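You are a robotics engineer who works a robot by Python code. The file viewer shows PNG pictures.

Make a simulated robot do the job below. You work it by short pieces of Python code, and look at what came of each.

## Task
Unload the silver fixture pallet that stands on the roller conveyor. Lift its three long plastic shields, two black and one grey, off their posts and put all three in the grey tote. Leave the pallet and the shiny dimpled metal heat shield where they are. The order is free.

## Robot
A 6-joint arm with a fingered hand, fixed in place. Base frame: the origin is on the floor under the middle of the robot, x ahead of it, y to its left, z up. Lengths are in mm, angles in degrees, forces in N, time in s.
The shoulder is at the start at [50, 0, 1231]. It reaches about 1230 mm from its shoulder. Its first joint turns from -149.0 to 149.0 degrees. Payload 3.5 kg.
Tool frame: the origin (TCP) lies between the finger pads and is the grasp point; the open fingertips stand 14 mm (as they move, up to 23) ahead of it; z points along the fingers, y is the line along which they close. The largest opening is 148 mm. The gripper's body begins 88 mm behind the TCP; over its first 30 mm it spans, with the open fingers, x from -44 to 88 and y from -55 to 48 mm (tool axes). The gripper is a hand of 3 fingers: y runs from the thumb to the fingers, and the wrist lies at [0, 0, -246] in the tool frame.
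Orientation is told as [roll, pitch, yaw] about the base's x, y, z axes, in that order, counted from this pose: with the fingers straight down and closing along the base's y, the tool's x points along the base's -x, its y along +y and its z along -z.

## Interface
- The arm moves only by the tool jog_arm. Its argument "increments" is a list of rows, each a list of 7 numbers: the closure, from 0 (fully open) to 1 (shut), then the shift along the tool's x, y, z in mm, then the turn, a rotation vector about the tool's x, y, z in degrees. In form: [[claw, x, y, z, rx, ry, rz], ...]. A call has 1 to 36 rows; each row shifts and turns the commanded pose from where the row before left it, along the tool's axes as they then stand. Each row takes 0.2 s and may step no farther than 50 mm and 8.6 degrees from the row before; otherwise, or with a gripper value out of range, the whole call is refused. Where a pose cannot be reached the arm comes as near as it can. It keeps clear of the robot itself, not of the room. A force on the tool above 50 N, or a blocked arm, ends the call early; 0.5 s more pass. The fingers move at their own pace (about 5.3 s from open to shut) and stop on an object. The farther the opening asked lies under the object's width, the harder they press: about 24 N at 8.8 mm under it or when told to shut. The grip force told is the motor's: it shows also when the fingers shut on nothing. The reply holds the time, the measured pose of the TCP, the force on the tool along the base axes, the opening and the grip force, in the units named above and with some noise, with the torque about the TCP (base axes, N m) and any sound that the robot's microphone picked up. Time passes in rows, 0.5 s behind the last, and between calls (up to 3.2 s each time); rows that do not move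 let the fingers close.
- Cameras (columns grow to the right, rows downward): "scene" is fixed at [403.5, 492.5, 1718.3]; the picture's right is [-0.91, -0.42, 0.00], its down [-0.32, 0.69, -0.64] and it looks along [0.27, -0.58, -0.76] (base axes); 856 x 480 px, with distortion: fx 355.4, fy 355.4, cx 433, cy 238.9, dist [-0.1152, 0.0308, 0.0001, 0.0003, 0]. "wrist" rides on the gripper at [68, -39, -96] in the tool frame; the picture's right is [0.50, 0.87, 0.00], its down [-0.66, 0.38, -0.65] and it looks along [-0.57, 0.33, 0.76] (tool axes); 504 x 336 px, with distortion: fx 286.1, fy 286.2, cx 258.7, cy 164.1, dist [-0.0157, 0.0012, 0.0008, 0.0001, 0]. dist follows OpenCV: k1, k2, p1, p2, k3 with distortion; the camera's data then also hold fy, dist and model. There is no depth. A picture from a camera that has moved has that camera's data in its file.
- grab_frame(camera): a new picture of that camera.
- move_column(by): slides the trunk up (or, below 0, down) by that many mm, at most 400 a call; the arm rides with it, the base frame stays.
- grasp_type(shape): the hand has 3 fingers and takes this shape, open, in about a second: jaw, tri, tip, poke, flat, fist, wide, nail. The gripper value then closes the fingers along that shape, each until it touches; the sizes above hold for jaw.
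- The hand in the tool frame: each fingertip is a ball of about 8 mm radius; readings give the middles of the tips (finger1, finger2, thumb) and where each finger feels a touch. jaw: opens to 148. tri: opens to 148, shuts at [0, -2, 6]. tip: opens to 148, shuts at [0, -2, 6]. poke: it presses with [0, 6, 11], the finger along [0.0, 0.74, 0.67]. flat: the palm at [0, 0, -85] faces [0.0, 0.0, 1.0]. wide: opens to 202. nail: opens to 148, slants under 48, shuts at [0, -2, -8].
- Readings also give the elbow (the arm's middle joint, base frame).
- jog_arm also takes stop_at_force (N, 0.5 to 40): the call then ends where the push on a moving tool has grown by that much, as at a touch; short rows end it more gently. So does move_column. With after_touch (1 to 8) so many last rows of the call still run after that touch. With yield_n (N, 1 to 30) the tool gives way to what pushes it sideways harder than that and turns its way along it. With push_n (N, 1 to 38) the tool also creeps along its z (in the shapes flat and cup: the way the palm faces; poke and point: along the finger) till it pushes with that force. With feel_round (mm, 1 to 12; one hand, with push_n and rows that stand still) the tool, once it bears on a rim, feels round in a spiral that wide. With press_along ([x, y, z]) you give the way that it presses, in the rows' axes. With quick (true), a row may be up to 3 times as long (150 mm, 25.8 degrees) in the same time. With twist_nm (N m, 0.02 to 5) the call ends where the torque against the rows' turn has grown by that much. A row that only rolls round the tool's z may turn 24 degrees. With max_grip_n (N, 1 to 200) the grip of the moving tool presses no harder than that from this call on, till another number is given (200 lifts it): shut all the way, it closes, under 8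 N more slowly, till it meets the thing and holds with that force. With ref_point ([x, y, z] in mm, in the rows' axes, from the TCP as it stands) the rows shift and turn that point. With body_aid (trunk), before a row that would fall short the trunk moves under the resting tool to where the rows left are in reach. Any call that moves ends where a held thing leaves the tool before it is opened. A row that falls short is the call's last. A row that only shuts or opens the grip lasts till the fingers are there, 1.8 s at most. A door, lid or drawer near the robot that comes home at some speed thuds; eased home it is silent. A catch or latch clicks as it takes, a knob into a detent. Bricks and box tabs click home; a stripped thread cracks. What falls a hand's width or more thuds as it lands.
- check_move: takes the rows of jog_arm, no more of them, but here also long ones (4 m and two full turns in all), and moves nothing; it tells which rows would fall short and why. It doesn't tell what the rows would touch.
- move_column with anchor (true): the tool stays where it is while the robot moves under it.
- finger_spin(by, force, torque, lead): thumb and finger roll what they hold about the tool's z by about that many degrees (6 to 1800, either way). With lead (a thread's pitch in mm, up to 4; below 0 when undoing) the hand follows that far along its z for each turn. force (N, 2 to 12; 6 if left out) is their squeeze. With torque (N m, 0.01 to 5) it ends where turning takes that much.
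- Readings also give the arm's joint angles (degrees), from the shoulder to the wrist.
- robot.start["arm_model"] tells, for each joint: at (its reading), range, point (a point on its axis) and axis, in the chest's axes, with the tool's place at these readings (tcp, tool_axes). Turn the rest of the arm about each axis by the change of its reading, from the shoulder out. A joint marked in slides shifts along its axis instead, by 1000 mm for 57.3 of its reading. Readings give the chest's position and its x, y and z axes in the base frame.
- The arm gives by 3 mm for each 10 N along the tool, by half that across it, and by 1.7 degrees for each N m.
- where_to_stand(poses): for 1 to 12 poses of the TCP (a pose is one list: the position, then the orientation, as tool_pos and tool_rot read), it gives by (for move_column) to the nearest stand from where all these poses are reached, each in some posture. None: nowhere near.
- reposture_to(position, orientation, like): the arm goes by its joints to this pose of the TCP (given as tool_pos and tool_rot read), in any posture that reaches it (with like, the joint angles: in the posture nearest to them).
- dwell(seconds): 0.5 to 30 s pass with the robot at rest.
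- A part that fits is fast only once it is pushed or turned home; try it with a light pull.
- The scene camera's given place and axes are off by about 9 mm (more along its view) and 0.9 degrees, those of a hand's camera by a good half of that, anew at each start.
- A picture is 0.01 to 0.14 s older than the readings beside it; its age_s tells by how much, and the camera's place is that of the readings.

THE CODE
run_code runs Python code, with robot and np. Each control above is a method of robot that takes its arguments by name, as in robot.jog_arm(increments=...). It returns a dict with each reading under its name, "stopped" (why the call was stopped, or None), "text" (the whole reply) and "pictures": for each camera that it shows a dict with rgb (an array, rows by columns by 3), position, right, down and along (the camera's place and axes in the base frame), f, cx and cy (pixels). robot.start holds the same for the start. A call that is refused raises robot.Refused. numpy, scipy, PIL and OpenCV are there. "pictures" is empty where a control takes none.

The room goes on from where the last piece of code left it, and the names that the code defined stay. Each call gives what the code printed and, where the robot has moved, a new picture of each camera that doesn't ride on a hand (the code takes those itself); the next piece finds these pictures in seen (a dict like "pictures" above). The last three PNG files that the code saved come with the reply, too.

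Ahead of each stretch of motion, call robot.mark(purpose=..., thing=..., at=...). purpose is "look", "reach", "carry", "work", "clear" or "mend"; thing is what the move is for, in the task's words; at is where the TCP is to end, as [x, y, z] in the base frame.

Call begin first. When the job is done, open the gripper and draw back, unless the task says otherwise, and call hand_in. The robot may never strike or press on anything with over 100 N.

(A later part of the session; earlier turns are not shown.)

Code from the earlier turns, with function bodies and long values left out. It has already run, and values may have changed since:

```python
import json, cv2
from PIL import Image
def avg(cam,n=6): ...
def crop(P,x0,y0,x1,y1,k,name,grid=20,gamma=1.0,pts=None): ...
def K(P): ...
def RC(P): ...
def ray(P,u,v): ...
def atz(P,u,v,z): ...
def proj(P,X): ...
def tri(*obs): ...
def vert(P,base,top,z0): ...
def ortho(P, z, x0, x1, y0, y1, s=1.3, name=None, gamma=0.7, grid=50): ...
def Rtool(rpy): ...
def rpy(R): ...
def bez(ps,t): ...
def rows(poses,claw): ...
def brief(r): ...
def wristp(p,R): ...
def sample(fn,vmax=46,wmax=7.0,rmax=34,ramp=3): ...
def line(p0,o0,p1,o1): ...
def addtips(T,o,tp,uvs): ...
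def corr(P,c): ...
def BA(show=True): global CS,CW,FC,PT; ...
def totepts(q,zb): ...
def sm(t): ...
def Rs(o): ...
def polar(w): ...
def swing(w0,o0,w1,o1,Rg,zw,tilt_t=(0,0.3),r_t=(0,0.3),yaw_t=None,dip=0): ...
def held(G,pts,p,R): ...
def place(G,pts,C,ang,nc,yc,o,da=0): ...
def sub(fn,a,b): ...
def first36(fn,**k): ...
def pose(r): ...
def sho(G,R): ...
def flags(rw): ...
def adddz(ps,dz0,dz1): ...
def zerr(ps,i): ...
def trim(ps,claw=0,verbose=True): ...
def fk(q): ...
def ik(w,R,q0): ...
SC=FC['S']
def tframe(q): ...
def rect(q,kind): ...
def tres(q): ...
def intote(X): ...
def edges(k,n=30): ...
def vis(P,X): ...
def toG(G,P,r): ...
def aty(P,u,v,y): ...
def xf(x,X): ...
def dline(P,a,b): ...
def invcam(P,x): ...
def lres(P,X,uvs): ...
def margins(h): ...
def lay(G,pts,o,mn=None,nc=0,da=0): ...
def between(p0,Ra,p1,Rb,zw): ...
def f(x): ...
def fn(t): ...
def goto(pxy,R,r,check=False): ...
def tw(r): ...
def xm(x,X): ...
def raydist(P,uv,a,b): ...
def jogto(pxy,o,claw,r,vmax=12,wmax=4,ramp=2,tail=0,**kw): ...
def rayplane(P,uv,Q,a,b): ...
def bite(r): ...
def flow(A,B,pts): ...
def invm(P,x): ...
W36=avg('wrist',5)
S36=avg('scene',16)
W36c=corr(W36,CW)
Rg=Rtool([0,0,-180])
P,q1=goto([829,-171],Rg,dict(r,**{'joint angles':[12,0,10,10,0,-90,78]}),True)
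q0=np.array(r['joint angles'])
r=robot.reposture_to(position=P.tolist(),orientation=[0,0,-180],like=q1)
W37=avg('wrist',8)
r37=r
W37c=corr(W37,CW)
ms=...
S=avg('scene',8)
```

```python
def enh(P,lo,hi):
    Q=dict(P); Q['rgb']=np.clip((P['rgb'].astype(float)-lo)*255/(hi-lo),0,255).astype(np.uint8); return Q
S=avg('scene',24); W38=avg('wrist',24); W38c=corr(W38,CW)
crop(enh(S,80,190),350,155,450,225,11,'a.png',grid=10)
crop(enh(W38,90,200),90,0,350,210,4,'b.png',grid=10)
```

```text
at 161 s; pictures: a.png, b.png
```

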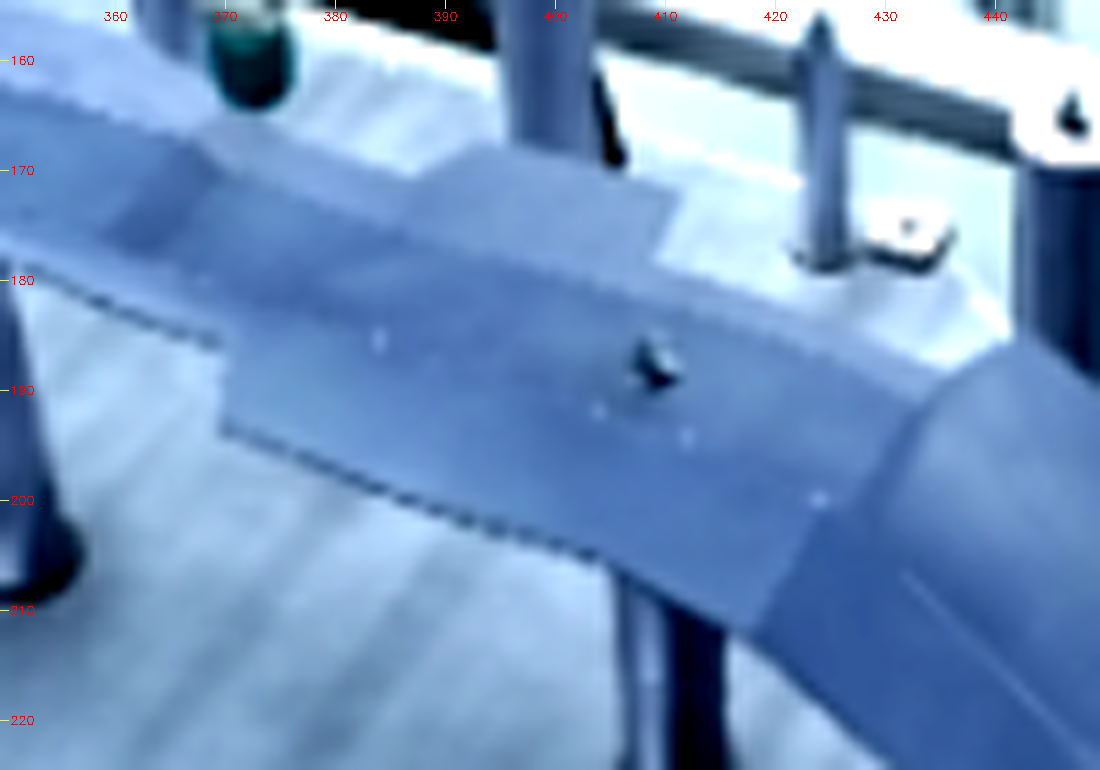

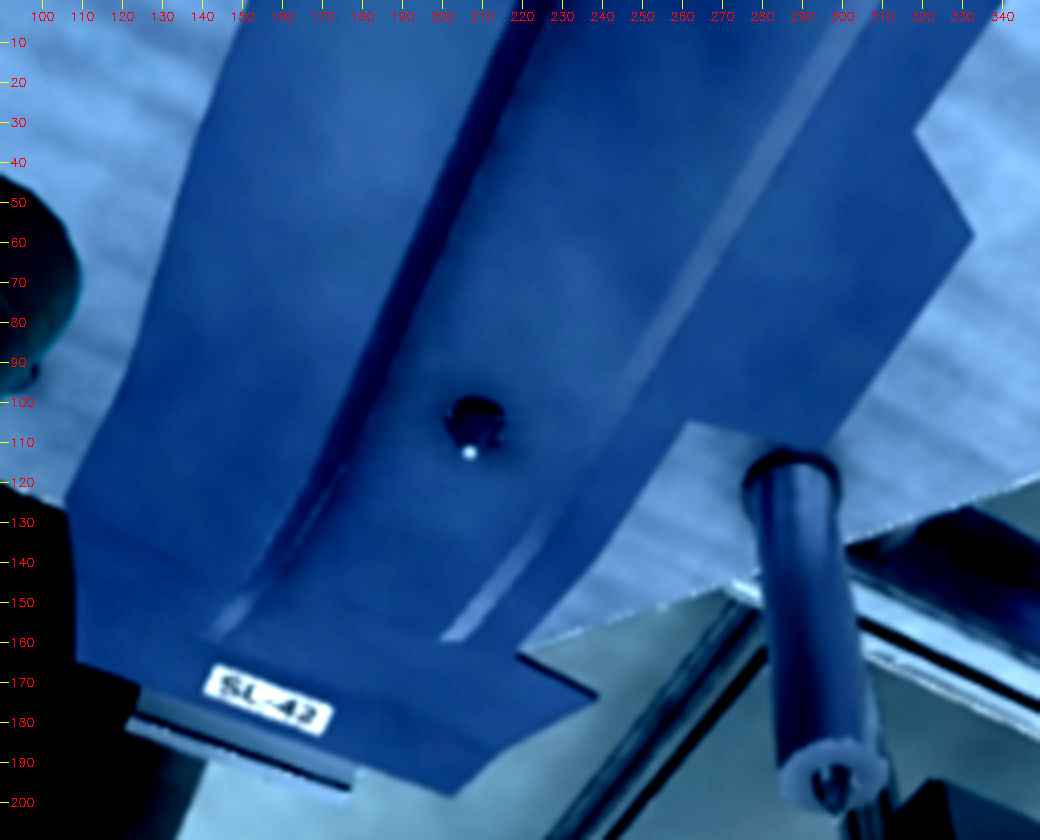

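```python
ss=[(369.5,193.7),(388,200.5),(404,205.5),(418.5,212.5),(448,239),(458.5,241)]
ws=[(152,0),(139,33),(120,97),(105.5,124),(108,165)]
for w in ws:
    for s in ss:
        X,e=tri((SC,*s),(W38c,*w))
        if e[0]<8: print(w,s,X,e)
print('pin',tri((SC,409,184.5),(W38c,206.5,113)))
print('pin base',tri((SC,409,188),(W38c,207.5,105)))
for (a,b) in [((369.5,193.7),(388,200.5)),((388,200.5),(404,205.5)),((404,205.5),(418.5,212.5))]:
    for uv in [(152,0),(146,15),(139,33),(131,60),(125,82),(120,97),(113,110)]:
        X=rayplane(W38c,uv,SC,a,b); u=proj(SC,X)
        print(a,uv,X.round(1),np.round(u,1))
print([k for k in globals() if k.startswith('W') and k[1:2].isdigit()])
```

```text
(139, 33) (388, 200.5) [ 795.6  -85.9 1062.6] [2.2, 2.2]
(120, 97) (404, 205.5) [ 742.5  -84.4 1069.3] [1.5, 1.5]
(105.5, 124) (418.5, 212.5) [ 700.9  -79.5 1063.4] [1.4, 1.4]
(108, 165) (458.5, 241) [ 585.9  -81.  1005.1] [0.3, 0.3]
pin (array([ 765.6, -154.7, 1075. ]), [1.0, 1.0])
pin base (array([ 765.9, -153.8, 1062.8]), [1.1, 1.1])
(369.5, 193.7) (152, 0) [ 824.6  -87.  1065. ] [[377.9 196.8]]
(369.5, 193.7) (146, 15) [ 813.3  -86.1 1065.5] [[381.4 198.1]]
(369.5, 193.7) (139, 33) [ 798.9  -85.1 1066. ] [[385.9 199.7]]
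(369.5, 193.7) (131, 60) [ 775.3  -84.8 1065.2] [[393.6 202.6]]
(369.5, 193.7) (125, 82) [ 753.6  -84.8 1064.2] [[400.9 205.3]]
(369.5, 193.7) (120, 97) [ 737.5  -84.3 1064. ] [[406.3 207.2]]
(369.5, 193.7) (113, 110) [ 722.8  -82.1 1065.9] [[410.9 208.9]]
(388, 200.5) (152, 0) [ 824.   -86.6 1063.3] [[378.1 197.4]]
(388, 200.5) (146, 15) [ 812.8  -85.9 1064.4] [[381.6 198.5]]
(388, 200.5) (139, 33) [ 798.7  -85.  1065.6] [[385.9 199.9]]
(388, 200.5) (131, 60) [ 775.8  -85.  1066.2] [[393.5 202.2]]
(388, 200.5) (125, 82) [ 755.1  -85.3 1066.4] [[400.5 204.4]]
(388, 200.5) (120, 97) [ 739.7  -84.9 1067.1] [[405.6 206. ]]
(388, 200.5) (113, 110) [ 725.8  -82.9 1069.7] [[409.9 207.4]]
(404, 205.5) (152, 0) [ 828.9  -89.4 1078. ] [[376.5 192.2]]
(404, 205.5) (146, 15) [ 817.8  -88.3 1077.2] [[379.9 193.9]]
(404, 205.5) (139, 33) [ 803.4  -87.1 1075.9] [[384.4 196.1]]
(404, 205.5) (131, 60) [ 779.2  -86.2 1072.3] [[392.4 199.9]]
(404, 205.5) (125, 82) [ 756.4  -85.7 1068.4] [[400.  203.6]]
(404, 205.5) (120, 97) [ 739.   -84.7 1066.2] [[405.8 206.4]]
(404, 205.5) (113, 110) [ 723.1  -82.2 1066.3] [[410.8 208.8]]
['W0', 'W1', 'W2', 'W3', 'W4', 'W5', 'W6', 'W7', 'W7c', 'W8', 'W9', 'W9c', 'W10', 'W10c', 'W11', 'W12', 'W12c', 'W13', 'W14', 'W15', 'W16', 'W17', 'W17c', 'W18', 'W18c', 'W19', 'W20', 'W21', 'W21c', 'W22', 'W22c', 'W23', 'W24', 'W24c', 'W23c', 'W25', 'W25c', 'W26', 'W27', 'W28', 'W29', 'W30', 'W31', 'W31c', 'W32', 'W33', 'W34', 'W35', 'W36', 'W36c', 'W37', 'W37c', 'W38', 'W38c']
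at 161 s; pictures: none, as the robot has not moved
```

```python
print('t3 base',atz(W38c,287.5,121,904),'t3 top',tri((SC,447,166),(W38c,297.5,193)))
print('small pin base',tri((SC,424.2,177.5),(W38c,386,90)),'top',tri((SC,424,156),(W38c,410,124)),'bolt',tri((SC,432,175),(W38c,380.5,108.5)))
for uv in [(339,0),(328,17),(318,33)]: print(uv,rayplane(W38c,uv,SC,(369,164),(387,171)).round(1))
for uv in [(262,105),(250,122),(238,140),(219,162)]: print(uv,rayplane(W38c,uv,SC,(408.5,178.5),(422,182.5)).round(1))
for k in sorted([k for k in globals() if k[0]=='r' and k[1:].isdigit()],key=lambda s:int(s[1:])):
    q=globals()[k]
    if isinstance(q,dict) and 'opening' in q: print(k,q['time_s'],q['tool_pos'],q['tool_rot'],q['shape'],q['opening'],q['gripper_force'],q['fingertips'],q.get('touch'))
```

```text
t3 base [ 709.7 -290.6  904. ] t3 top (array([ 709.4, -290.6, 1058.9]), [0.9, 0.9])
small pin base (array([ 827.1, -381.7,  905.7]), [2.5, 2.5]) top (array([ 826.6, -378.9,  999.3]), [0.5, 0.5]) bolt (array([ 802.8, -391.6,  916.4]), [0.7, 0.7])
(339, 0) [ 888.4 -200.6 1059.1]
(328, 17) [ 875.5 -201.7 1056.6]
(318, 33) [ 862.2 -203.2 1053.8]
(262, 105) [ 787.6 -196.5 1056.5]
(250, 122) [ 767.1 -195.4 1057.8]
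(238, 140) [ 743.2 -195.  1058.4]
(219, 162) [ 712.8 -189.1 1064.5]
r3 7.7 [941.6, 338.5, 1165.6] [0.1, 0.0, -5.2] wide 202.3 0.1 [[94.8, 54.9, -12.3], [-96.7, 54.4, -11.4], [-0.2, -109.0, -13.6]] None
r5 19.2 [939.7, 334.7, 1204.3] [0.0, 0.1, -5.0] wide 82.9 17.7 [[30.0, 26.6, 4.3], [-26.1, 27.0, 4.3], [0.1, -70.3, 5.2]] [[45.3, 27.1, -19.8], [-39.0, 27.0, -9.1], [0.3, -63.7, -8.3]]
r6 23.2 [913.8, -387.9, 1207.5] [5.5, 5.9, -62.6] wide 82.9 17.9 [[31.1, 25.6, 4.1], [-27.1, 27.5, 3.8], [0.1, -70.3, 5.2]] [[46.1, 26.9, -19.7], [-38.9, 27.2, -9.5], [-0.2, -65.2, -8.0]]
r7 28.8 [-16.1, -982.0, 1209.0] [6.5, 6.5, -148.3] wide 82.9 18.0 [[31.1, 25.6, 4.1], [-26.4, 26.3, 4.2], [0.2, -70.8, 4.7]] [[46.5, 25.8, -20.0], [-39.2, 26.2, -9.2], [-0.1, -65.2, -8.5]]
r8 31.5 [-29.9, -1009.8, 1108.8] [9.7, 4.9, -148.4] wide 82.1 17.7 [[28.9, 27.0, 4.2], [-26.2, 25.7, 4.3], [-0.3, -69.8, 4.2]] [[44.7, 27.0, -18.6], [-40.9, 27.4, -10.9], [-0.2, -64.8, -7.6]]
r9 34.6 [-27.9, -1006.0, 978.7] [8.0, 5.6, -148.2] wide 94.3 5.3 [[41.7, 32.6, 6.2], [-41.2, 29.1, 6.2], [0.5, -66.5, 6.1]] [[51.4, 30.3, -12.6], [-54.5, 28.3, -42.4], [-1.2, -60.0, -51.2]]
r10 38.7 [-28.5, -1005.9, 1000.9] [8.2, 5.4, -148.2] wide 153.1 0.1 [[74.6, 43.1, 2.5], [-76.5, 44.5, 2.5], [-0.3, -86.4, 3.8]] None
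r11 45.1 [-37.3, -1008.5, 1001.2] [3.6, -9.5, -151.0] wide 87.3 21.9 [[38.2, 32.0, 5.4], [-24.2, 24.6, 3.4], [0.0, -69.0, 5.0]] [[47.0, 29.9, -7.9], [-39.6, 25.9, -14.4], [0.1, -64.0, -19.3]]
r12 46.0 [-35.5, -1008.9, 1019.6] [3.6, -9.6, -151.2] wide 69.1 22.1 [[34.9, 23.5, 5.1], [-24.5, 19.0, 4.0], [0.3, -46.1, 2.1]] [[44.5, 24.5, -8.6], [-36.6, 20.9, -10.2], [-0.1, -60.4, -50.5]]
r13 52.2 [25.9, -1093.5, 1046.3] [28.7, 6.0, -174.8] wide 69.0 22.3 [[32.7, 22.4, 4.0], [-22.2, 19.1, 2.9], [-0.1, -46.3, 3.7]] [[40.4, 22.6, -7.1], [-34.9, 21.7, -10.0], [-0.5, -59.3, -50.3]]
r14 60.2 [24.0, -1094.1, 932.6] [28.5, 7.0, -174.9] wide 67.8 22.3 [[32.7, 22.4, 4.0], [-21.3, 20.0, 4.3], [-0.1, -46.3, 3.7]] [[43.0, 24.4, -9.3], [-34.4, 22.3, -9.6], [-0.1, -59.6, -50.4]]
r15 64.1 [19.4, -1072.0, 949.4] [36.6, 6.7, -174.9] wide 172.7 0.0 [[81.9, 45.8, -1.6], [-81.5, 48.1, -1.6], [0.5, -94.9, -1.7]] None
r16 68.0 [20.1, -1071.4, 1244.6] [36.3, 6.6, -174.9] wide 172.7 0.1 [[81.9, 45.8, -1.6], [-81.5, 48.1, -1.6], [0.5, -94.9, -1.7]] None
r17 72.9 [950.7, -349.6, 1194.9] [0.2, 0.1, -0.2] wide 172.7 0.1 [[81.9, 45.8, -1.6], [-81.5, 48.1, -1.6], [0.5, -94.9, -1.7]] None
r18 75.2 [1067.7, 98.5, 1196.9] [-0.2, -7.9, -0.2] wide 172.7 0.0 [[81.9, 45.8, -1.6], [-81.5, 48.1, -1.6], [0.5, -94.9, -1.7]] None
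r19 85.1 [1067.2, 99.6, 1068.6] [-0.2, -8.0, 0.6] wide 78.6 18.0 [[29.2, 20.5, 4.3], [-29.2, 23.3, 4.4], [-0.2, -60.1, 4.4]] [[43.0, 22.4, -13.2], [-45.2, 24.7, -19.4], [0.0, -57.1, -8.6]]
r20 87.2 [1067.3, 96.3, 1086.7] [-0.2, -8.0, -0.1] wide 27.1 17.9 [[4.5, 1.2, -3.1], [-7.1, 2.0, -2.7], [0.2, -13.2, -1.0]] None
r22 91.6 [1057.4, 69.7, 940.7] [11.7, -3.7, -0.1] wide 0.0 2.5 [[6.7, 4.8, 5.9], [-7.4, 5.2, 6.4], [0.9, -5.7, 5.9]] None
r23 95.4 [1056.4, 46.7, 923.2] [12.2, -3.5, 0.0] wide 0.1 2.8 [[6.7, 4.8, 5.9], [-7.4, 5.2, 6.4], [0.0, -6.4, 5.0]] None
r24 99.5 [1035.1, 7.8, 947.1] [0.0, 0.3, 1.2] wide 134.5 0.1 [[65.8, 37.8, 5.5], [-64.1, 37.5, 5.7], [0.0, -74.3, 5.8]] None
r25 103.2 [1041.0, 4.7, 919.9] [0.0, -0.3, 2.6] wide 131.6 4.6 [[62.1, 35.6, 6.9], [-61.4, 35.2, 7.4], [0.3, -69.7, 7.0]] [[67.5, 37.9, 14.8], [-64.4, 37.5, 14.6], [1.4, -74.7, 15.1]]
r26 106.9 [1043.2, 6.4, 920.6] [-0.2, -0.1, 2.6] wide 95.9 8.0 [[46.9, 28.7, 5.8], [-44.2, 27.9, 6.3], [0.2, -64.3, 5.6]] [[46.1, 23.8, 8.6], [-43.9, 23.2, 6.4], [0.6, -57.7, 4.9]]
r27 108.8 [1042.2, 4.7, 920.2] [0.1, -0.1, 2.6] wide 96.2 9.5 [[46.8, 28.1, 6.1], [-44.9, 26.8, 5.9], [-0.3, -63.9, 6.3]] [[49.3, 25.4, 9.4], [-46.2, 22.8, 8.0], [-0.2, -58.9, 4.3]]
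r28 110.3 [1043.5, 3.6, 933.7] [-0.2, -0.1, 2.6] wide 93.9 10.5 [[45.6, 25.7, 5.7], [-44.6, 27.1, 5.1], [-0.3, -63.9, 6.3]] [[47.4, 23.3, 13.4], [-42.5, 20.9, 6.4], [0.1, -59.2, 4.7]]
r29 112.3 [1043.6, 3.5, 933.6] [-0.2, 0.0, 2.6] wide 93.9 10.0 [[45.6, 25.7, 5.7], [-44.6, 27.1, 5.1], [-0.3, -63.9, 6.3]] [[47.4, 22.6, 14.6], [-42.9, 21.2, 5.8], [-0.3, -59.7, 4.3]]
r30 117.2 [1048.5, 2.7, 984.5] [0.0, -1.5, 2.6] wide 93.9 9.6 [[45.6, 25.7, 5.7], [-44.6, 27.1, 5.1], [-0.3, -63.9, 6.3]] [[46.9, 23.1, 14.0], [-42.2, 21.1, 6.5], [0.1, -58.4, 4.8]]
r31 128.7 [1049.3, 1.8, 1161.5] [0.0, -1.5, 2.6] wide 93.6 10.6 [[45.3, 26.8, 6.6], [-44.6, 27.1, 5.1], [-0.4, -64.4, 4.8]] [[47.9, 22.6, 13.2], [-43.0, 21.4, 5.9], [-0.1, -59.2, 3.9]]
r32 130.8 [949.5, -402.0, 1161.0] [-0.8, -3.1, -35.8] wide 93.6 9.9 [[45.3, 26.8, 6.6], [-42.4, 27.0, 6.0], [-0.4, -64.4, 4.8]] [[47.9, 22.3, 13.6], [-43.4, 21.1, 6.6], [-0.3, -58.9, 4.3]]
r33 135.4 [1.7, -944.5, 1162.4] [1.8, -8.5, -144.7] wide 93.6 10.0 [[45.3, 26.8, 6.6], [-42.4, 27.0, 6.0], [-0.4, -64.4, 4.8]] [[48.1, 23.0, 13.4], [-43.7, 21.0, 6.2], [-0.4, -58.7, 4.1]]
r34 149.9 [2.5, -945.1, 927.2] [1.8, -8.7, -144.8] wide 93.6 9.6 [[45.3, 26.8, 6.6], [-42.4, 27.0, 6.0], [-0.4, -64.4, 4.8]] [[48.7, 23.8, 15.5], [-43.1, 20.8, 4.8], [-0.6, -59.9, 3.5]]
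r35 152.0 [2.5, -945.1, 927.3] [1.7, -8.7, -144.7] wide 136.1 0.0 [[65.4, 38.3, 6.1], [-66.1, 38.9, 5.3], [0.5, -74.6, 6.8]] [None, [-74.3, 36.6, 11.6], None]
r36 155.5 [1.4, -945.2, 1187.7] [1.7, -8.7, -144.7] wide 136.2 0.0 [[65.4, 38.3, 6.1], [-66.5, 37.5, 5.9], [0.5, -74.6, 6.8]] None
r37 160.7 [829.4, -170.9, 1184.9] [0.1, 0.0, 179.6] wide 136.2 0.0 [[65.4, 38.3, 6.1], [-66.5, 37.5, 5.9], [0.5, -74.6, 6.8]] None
at 161 s; pictures: none, as the robot has not moved
```

```python
ims=[]
names=['W1','W2','W3','W4','W5','W6','W7','W8','W9','W10','W17','W18','W19','W20','W21','W22']
for k in names:
    im=globals()[k]['rgb'].copy(); cv2.putText(im,k,(200,30),0,1,(255,0,0),2); ims.append(cv2.resize(im,None,fx=0.7,fy=0.7))
Image.fromarray(np.vstack([np.hstack(ims[i:i+4]) for i in range(0,16,4)])).save('a.png')
crop(S,300,20,480,200,5,'b.png',grid=10)
```

```text
at 161 s; pictures: a.png, b.png
```

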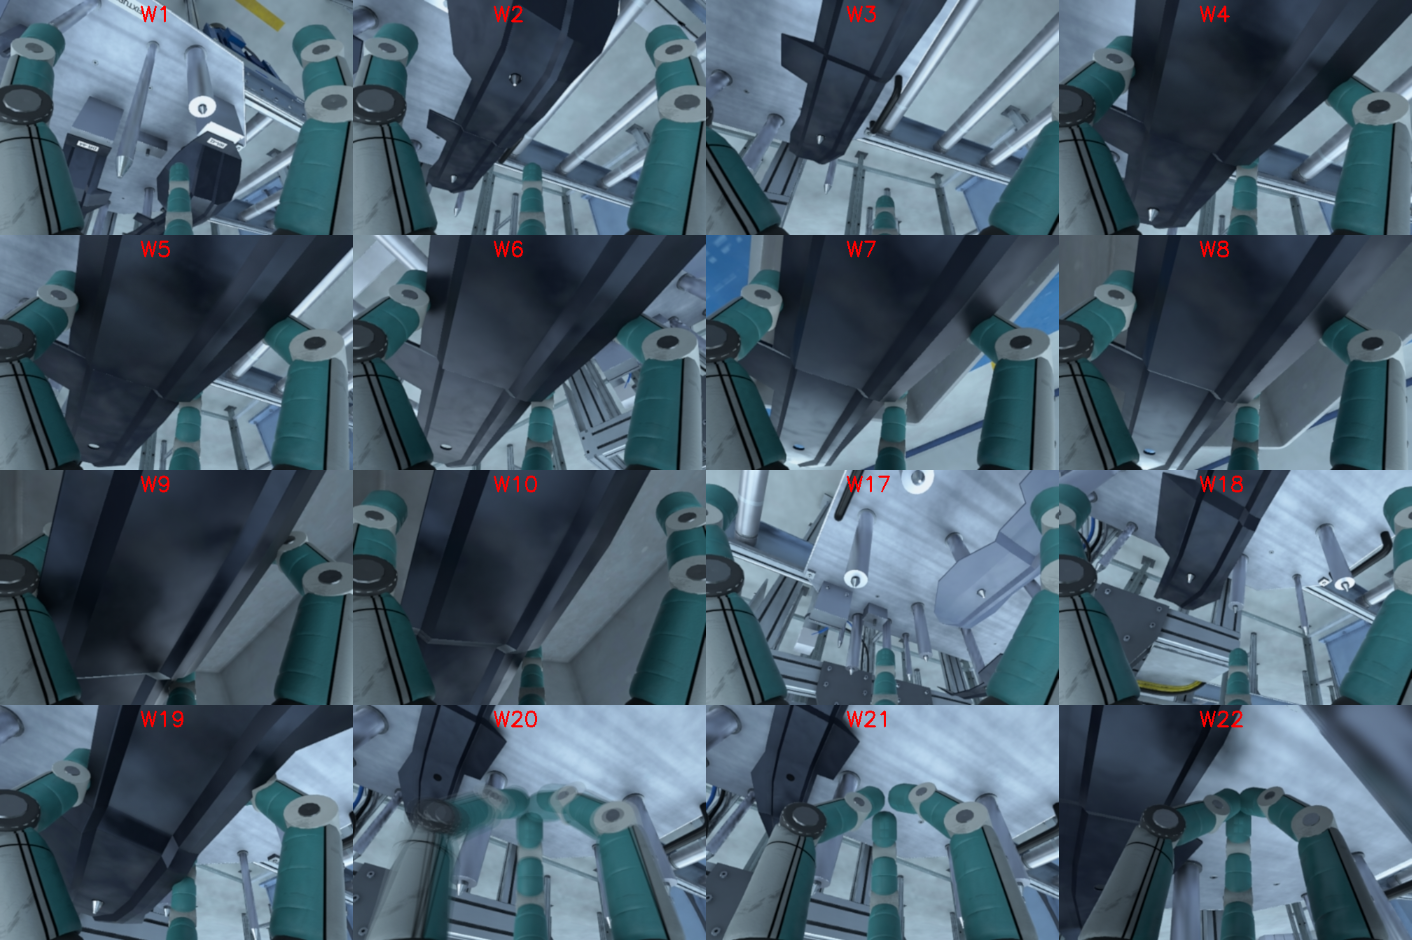

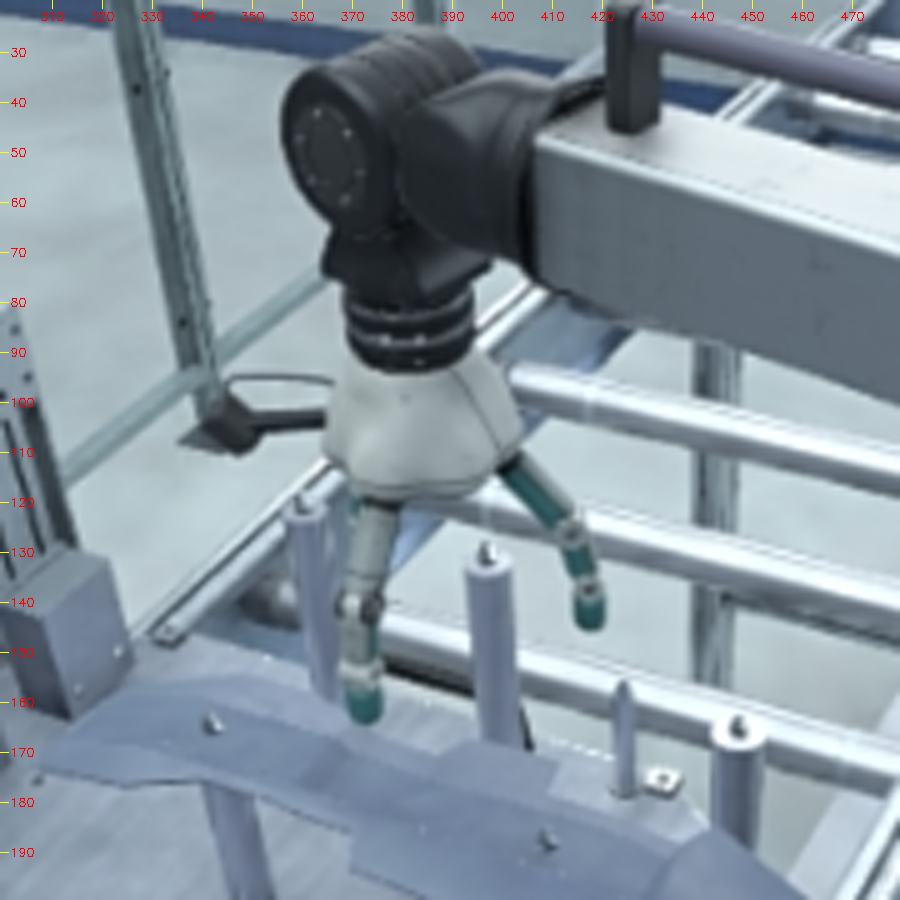

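```python
def toolcam(Wc,rr):
    p,R=pose(rr); Q=dict(Wc); Q['position']=(Wc['position']-p)@R
    for k in('right','down','along'): Q[k]=Wc[k]@R
    return Q
TC=toolcam(W38c,r37)
def rz(uv,az,off):
    e=np.array([np.cos(np.radians(az)),np.sin(np.radians(az)),0]); n=np.array([-e[1],e[0],0]); o,d=ray(TC,*uv)
    if o@n<0: n=-n
    X=o+d*(off-o@n)/(d@n); return round(X@e,1),round(X[2],1)
print('136 thumb',rz((58.5,73),-90,8.5),rz((15,146),-90,10),'f1',rz((452.5,73),30,8.5),rz((488,145),30,9.5),'tip r75 z6')
print('153 thumb',rz(((374-353)/.7,(517-470)/.7),-90,8.5),'f1',rz(((692-353)/.7,(518-470)/.7),30,8.5),'tip r86.4 z3')
print('172 thumb',rz(((712-706)/.7,(514-470)/.7),-90,8.5),'f1',rz(((1057-706)/.7,(514-470)/.7),30,8.5),'tip r94.5 z-1.6')
print('grip W5 thumb',rz(((58)/.7,(295-235)/.7),-90,8.5),rz((5/.7,(338-235)/.7),-90,10),'tip 70.3 5')
print('grip W19 thumb',rz(((73)/.7,(770-705)/.7),-90,8.5),rz((14/.7,(807-705)/.7),-90,10),'tip 60 4.4')
```

```text
136 thumb (np.float64(76.5), np.float64(-20.4)) (np.float64(69.4), np.float64(-53.1)) f1 (np.float64(73.2), np.float64(-15.3)) (np.float64(65.1), np.float64(-48.8)) tip r75 z6
153 thumb (np.float64(82.5), np.float64(-23.3)) f1 (np.float64(80.0), np.float64(-19.7)) tip r86.4 z3
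172 thumb (np.float64(86.7), np.float64(-25.4)) f1 (np.float64(84.1), np.float64(-20.4)) tip r94.5 z-1.6
grip W5 thumb (np.float64(69.2), np.float64(-21.3)) (np.float64(70.3), np.float64(-54.1)) tip 70.3 5
grip W19 thumb (np.float64(63.3), np.float64(-20.2)) (np.float64(68.8), np.float64(-52.6)) tip 60 4.4
at 161 s; pictures: none, as the robot has not moved
```

```python
for uv in [(387,171),(380,168.5),(375,166.5),(370,164.5)]: print(uv,rayplane(SC,uv,W38c,(318,33),(339,0)).round(1),atz(SC,*uv,1055))
robot.mark(purpose='reach',thing='grey shield',at=[825,-165,1053])
r=jogto((825,-165.5),[0,0,177],0.08,r,tail=1); brief(r)
r=robot.move_column(by=-95); brief(r); r38=r
print(tw(r).round(1))
W39=avg('wrist',12); W39c=corr(W39,CW); S=avg('scene',8)
crop(W39,0,0,504,336,2,'a.png'); crop(S,310,120,500,260,6,'b.png',grid=10)
```

```text
(387, 171) [ 863.  -203.1 1053.9] [ 862.3 -202.  1055. ]
(380, 168.5) [ 885.4 -201.3 1057.2] [ 886.9 -203.6 1055. ]
(375, 166.5) [ 901.1 -199.7 1060.7] [ 905.3 -205.6 1055. ]
(370, 164.5) [ 916.8 -198.1 1064.3] [ 924.  -207.7 1055. ]
rows 4 zerr 0.375 ok wrist r 797.8
{'stopped': None, 'time_s': 161.9, 'tool_pos': [825.2, -165.4, 1185.1], 'tool_rot': [0.0, -0.1, 177.1], 'wrist_force': [-0.3, 0.1, 1.2], 'ft_torque': [0.01, 0.0, 0.0], 'opening': 184.1, 'gripper_force': 0.1, 'shape': 'wide', 'fingertips': [[87.5, 51.2, -5.9], [-87.2, 50.2, -6.6], [-0.3, -100.6, -7.0]], 'joint angles': [12.0, 0.0, 10.1, 10.1, 0.0, -90.1, 80.8], "joints allow a turn about the tool's z of": [90.0, -250.0], 'trunk travel left (down, up)': [-946.0, 24.0], 'chest position': [0.4, 0.6, 1431.5]}
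{'stopped': None, 'time_s': 163.5, 'tool_pos': [824.4, -164.7, 1091.1], 'tool_rot': [0.0, -0.1, 177.1], 'wrist_force': [0.5, -0.2, 0.5], 'ft_torque': [-0.03, 0.01, 0.03], 'opening': 184.6, 'gripper_force': 0.0, 'shape': 'wide', 'fingertips': [[87.5, 51.2, -5.9], [-87.2, 50.2, -6.6], [-0.3, -100.6, -7.0]], 'joint angles': [12.0, 0.0, 10.1, 10.1, 0.0, -90.1, 80.8], 'trunk travel left (down, up)': [-851.0, 119.0], 'chest position': [0.3, -0.7, 1336.7]}
[[ 909.2 -220.3 1096.8]
 [ 734.8 -210.4 1097.9]
 [ 829.2  -64.2 1098.1]]
at 163 s; pictures: scene, a.png, b.png
```

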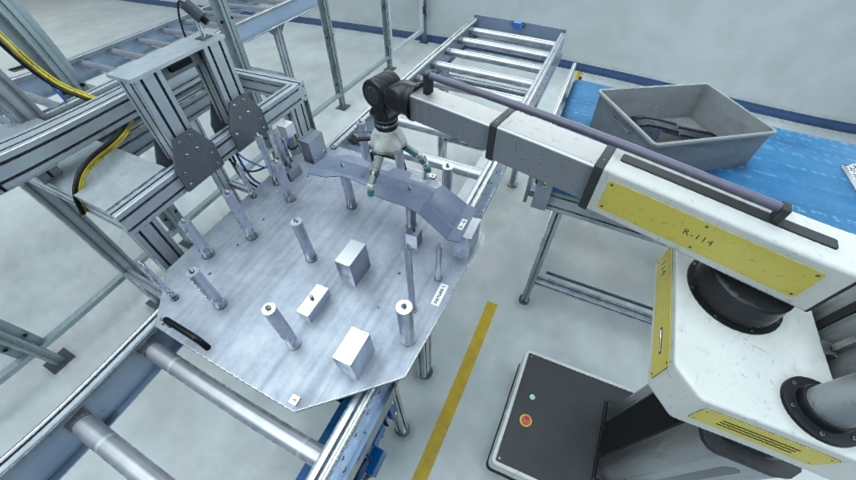

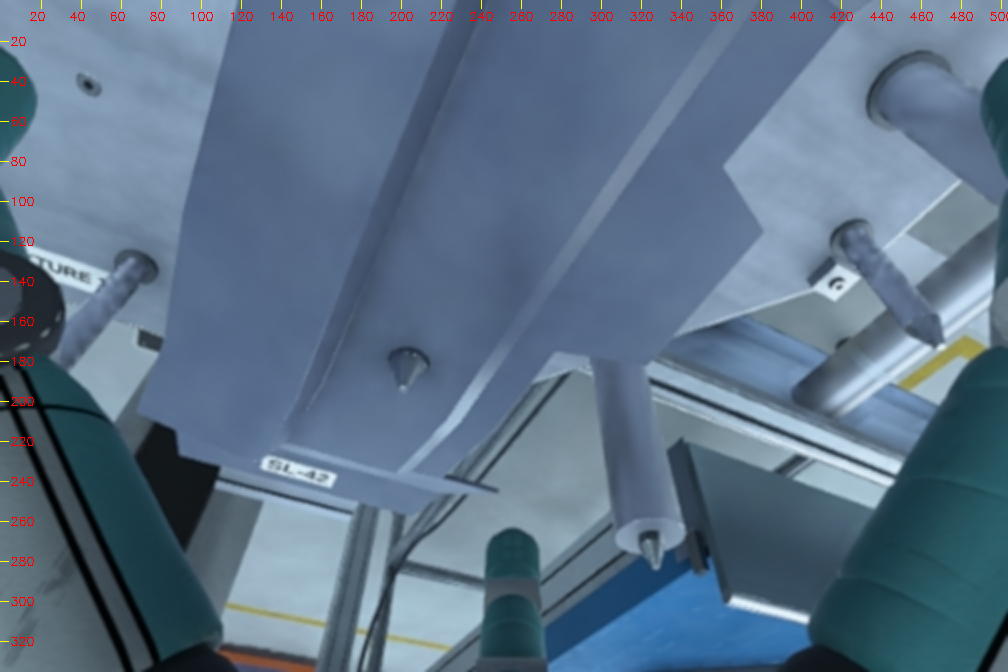

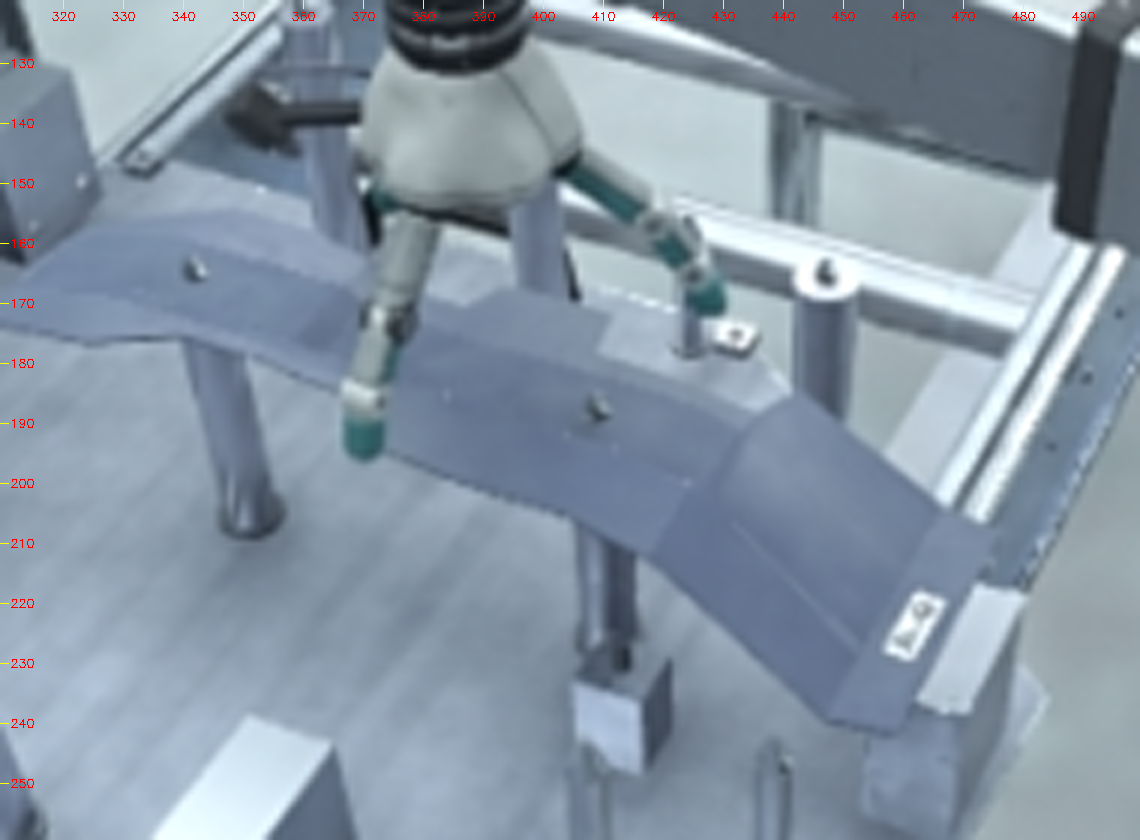

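```python
m={'tab near0':((408.5,178.5),(262,105),(277,175.5)),'tab near':((411.5,172),(295,113),(322,182)),'tab far':((393.5,167.8),(333,58),(381,114.5)),'tab far0':((387,171),(318,33),(361.5,82.5)),'R notch':((435,188),(219,162),(222,237.5)),'R wing':((442,185),(239,173.5),(248.5,244.5)),'foot L':((458.5,241),(108,165),(89,227)),'foot R':((476,208),(203,198.5),(207,256.5)),'crease L':((418.5,212.5),(105.5,124),(68.5,206)),'fl2':((404,205.5),(120,97),(81,171)),'pin':((409,184.5),(206.5,113),(201,194.5))}
for k,(s,a,b) in m.items(): print(k,tri((SC,*s),(W39c,*b)),tri((W38c,*a),(W39c,*b)))
for uv in [(118,0),(105,52),(91,108)]: print('flange',uv,rayplane(W39c,uv,SC,(369.5,193.7),(388,200.5)).round(1))
for uv in [(85,145),(81,171)]: print('flange',uv,rayplane(W39c,uv,SC,(388,200.5),(404,205.5)).round(1))
for uv in [(361.5,82.5),(390,45),(420,9),(434,0)]: print('far edge',uv,rayplane(W39c,uv,SC,(370,164.5),(387,171)).round(1))
for uv in [(277,175.5),(262,196),(246,215),(222,237.5)]: print('near edge',uv,rayplane(W39c,uv,SC,(408.5,178.5),(422,182.5)).round(1))
print(proj(SC,tw(r)).round(1),proj(W39c,tw(r)).round(1))
```

```text
tab near0 (array([ 788.5, -196.3, 1056.7]), [0.0, 0.0]) (array([ 786.8, -197.1, 1054.7]), [0.1, 0.1])
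tab near (array([ 795. , -227.9, 1054.2]), [0.3, 0.3]) (array([ 793.5, -229.2, 1051.9]), [0.0, 0.0])
tab far (array([ 853.4, -225.7, 1053. ]), [0.6, 0.6]) (array([ 853. , -226.1, 1053.4]), [0.3, 0.3])
tab far0 (array([ 863.1, -203.4, 1053.8]), [0.1, 0.1]) (array([ 862.7, -203.1, 1054.3]), [0.5, 0.5])
R notch (array([ 704.2, -193. , 1054. ]), [0.5, 0.5]) (array([ 703.6, -192.5, 1053.2]), [0.3, 0.3])
R wing (array([ 694.8, -221.4, 1046.2]), [0.1, 0.1]) (array([ 691. , -222.7, 1043.5]), [0.4, 0.4])
foot L (array([ 586.1,  -81.5, 1004.1]), [0.6, 0.6]) (array([ 581.7,  -80.2, 1001.1]), [0.1, 0.1])
foot R (array([ 586.2, -217.1, 1002.2]), [0.8, 0.8]) (array([ 580. , -217.5,  998. ]), [0.8, 0.8])
crease L (array([ 701. ,  -80.6, 1062.5]), [0.9, 0.9]) (array([ 699.8,  -78.7, 1061. ]), [0.7, 0.7])
fl2 (array([ 745. ,  -85.8, 1065.8]), [0.2, 0.2]) (array([ 729.3,  -81.7, 1052.6]), [0.3, 0.3])
pin (array([ 766.2, -155.7, 1073.6]), [1.2, 1.2]) (array([ 763.8, -154.9, 1070.5]), [0.5, 0.5])
flange (118, 0) [ 848.3  -88.9 1063.9]
flange (105, 52) [ 824.8  -87.6 1064.3]
flange (91, 108) [ 792.7  -85.7 1065. ]
flange (85, 145) [ 767.   -85.7 1065.6]
flange (81, 171) [ 745.5  -85.8 1066. ]
far edge (361.5, 82.5) [ 862.9 -204.  1052.9]
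far edge (390, 45) [ 884.5 -199.8 1059.4]
far edge (420, 9) [ 901.3 -198.8 1062. ]
far edge (434, 0) [ 906.8 -204.1 1057.1]
near edge (277, 175.5) [ 788.7 -196.1 1056.9]
near edge (262, 196) [ 766.5 -196.9 1056.3]
near edge (246, 215) [ 745.1 -195.  1058.4]
near edge (222, 237.5) [ 723.4 -186.  1067.4]
[[374.8 152. ]
 [427.5 169.3]
 [370.5 192.5]] [[530.9  46.2]
 [258.3 277.5]
 [-11.3  44.7]]
at 163 s; pictures: none, as the robot has not moved
```

```python
r=robot.move_column(by=-39,stop_at_force=3); brief(r); r39=r
if not r['stopped']:
    r=robot.jog_arm(increments=[[1,0,0,0,0,0,0]]*4,max_grip_n=10); brief(r); print(bite(r)); r40=r
W40=avg('wrist',8); S=avg('scene',8)
crop(W40,0,0,504,336,2,'a.png'); crop(S,300,120,500,260,6,'b.png',grid=10)
```

```text
{'stopped': None, 'time_s': 166.4, 'tool_pos': [824.3, -165.4, 1053.4], 'tool_rot': [0.0, -0.1, 177.1], 'wrist_force': [0.2, -0.5, -0.7], 'ft_torque': [0.01, -0.03, 0.03], 'opening': 184.6, 'gripper_force': 0.1, 'shape': 'wide', 'fingertips': [[87.5, 51.2, -5.9], [-87.2, 50.2, -6.6], [-0.3, -100.6, -7.0]], 'joint angles': [12.0, 0.0, 10.1, 10.1, 0.0, -90.1, 80.8], 'trunk travel left (down, up)': [-812.0, 158.0], 'chest position': [0.8, -0.8, 1298.5]}
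{'stopped': None, 'time_s': 169.1, 'tool_pos': [824.8, -164.8, 1051.4], 'tool_rot': [-0.2, -0.2, 177.0], 'wrist_force': [0.6, -1.3, 4.6], 'mean force': [0.37, -0.48, 1.89], 'ft_torque': [0.05, -0.01, -0.14], 'opening': 143.6, 'gripper_force': 10.8, 'shape': 'wide', 'fingertips': [[64.6, 40.6, 7.2], [-67.7, 42.6, 5.3], [0.4, -84.1, 4.0]], 'touch': [[64.0, 36.4, -3.6], [-69.2, 37.5, -4.7], [-0.2, -77.1, -14.1]], 'joint angles': [12.1, 0.0, 10.1, 10.1, 0.1, -90.1, 80.9], "joints allow a turn about the tool's z of": [90.0, -250.0], 'trunk travel left (down, up)': [-812.0, 158.0], 'chest position': [-0.7, -1.1, 1297.4]}
[10.8, 10.0, 18.1]
at 169 s; pictures: scene, a.png, b.png
```

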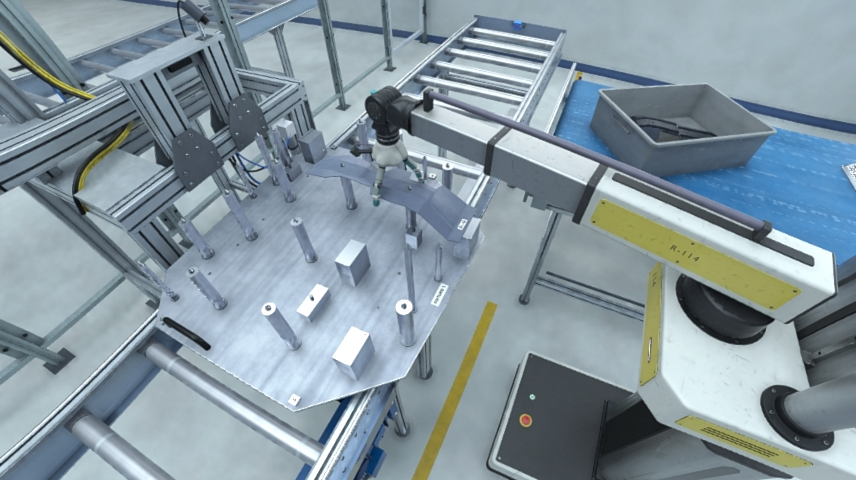

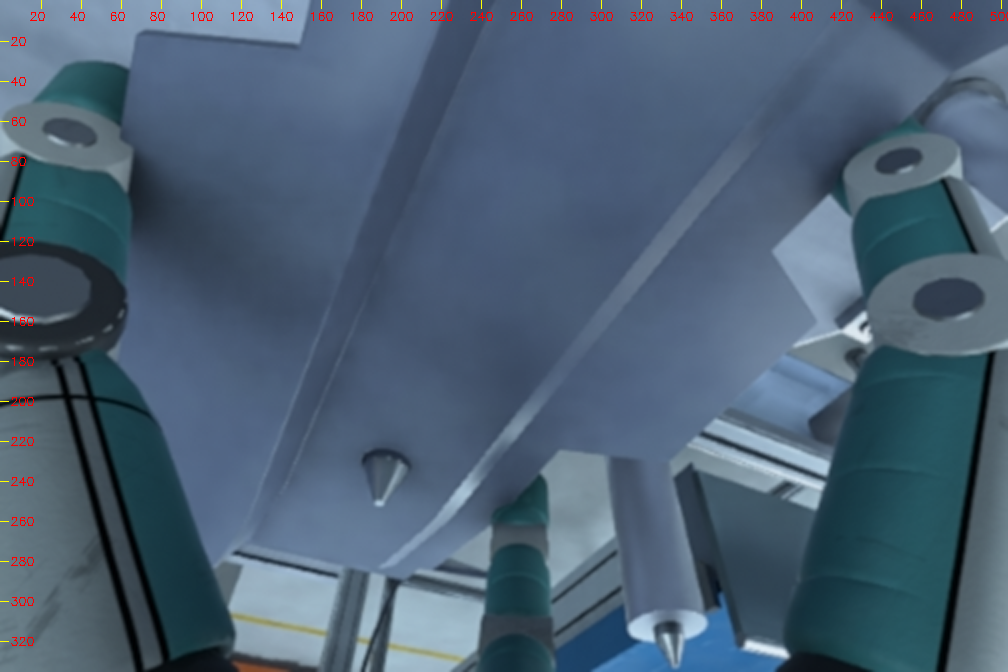

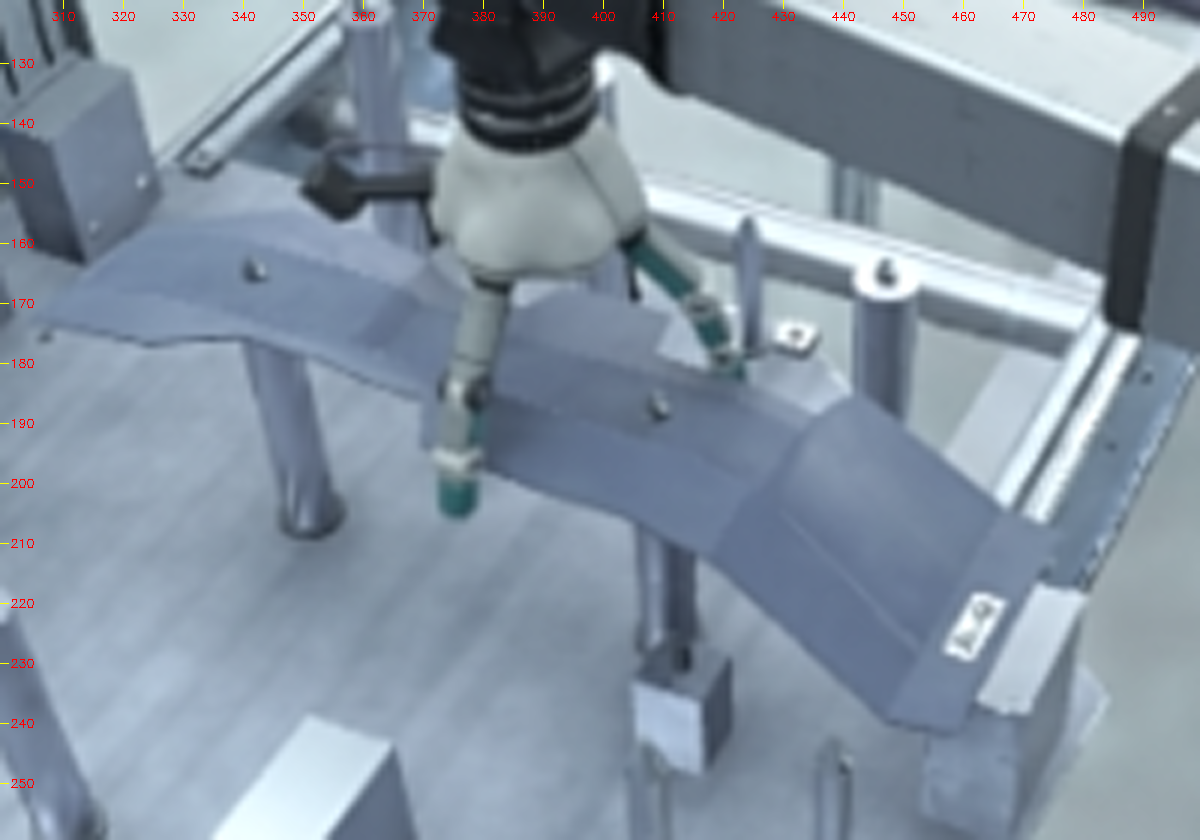

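```python
GG=dict(zip(('p','R'),pose(r)))
robot.mark(purpose='carry',thing='grey shield',at=[10,-1045,990])
r=robot.move_column(by=26,stop_at_force=12); brief(r); print(bite(r)); r41=r
W41=avg('wrist',8); S=avg('scene',8)
crop(W41,0,0,504,336,2,'a.png'); crop(S,290,110,490,250,6,'b.png',grid=10)
```

```text
{'stopped': None, 'time_s': 171.2, 'tool_pos': [824.6, -165.5, 1078.3], 'tool_rot': [-0.2, 0.0, 177.5], 'wrist_force': [-0.8, 0.3, -1.5], 'ft_torque': [-0.04, -0.04, -0.04], 'opening': 144.8, 'gripper_force': 9.6, 'shape': 'wide', 'fingertips': [[64.8, 40.8, 7.0], [-69.0, 41.6, 5.2], [0.4, -84.1, 4.0]], 'touch': [[64.2, 34.4, -2.9], [-69.0, 36.5, -3.2], [0.2, -77.2, -13.3]], 'joint angles': [12.1, 0.0, 10.1, 10.1, 0.1, -90.0, 80.4], 'trunk travel left (down, up)': [-838.0, 132.0], 'chest position': [0.1, -0.5, 1323.7]}
[9.9, 8.4, 17.3]
at 171 s; pictures: scene, a.png, b.png
```

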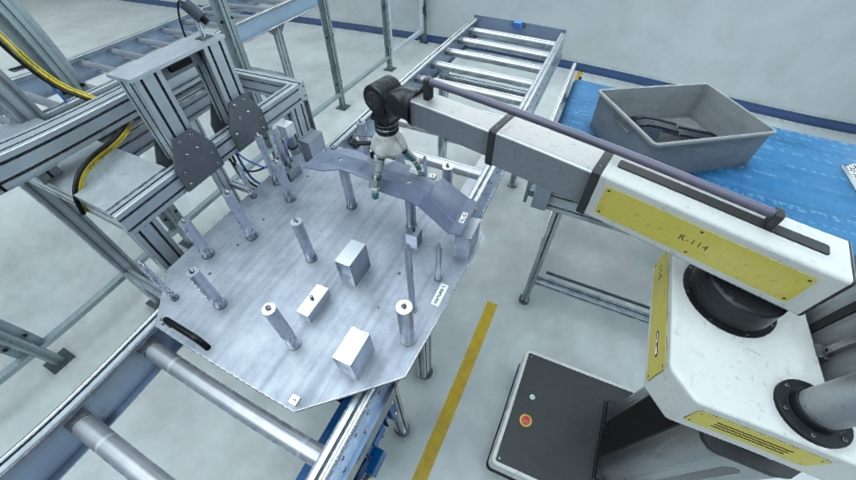

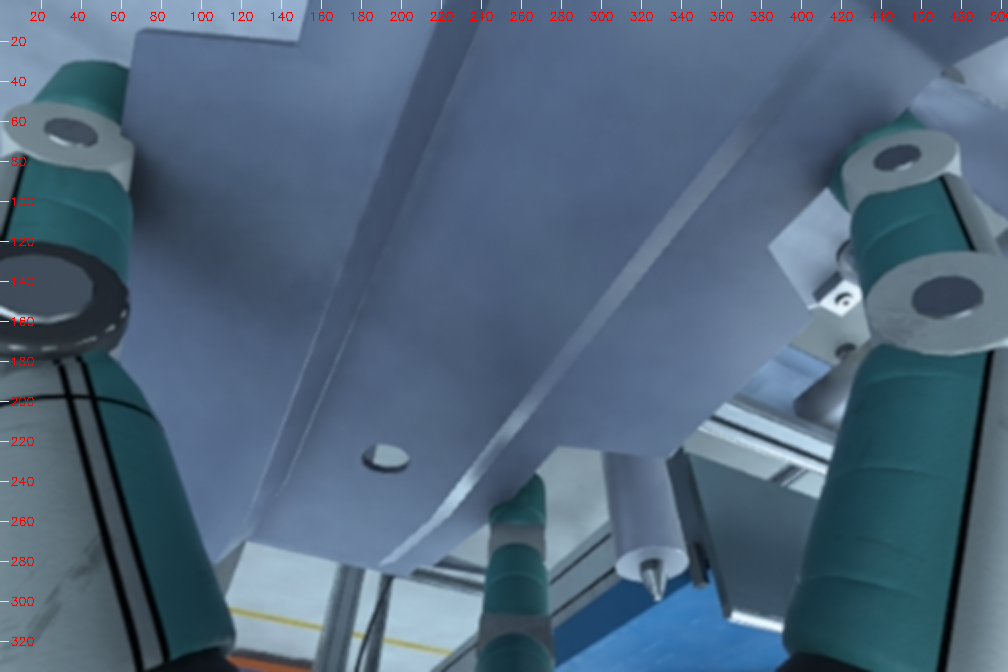

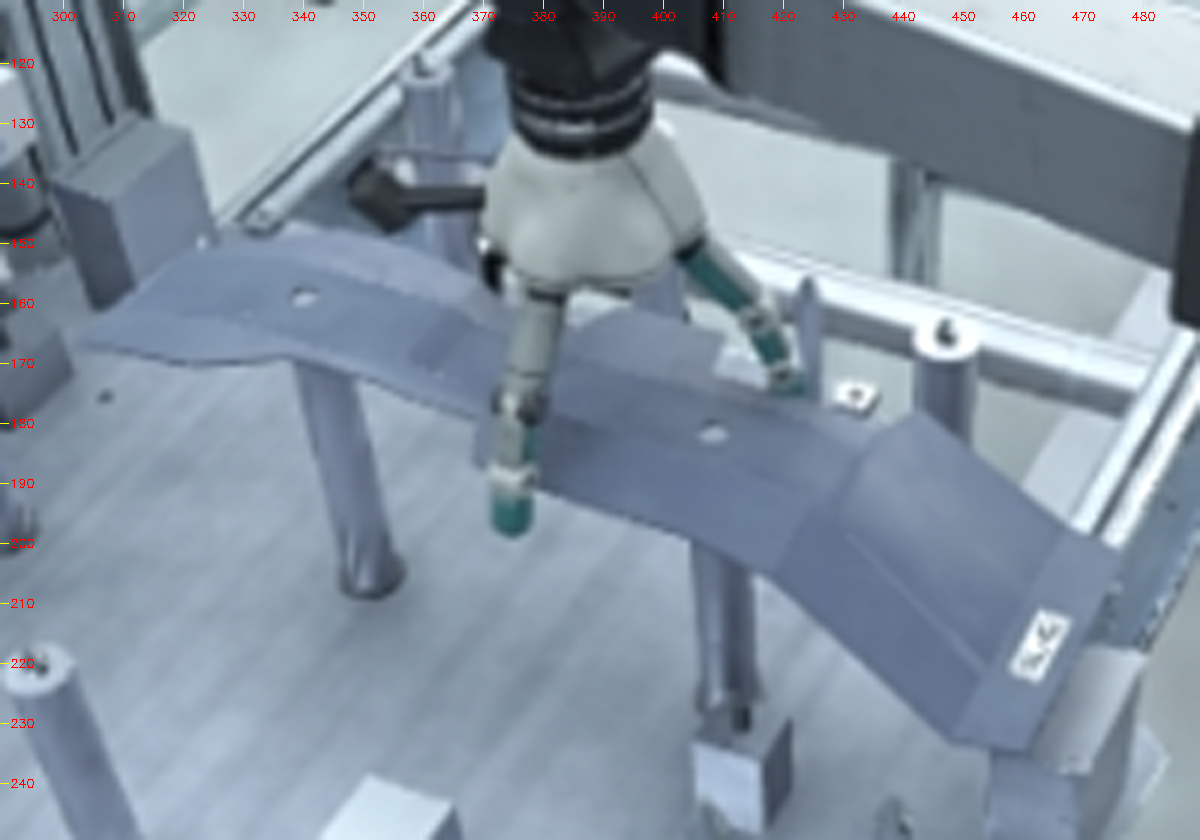

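```python
r=robot.move_column(by=112); brief(r); print(bite(r)); r42=r
W42=avg('wrist',8); S42=avg('scene',16)
crop(W42,0,0,504,336,2,'a.png'); crop(S42,270,80,500,230,5,'b.png',grid=10)
```

```text
{'stopped': None, 'time_s': 173.1, 'tool_pos': [825.5, -166.0, 1189.3], 'tool_rot': [-0.2, 0.0, 177.5], 'wrist_force': [-0.5, -0.5, -2.3], 'ft_torque': [-0.03, 0.01, 0.0], 'opening': 144.8, 'gripper_force': 9.8, 'shape': 'wide', 'fingertips': [[64.8, 40.8, 7.0], [-69.0, 41.6, 5.2], [0.4, -84.1, 4.0]], 'touch': [[63.1, 35.2, -3.2], [-68.8, 36.7, -3.2], [0.0, -77.3, -13.2]], 'joint angles': [12.1, 0.0, 10.1, 10.1, 0.1, -90.0, 80.5], 'trunk travel left (down, up)': [-950.0, 20.0], 'chest position': [-1.6, 0.1, 1437.5]}
[10.2, 8.4, 17.2]
at 173 s; pictures: scene, a.png, b.png
```

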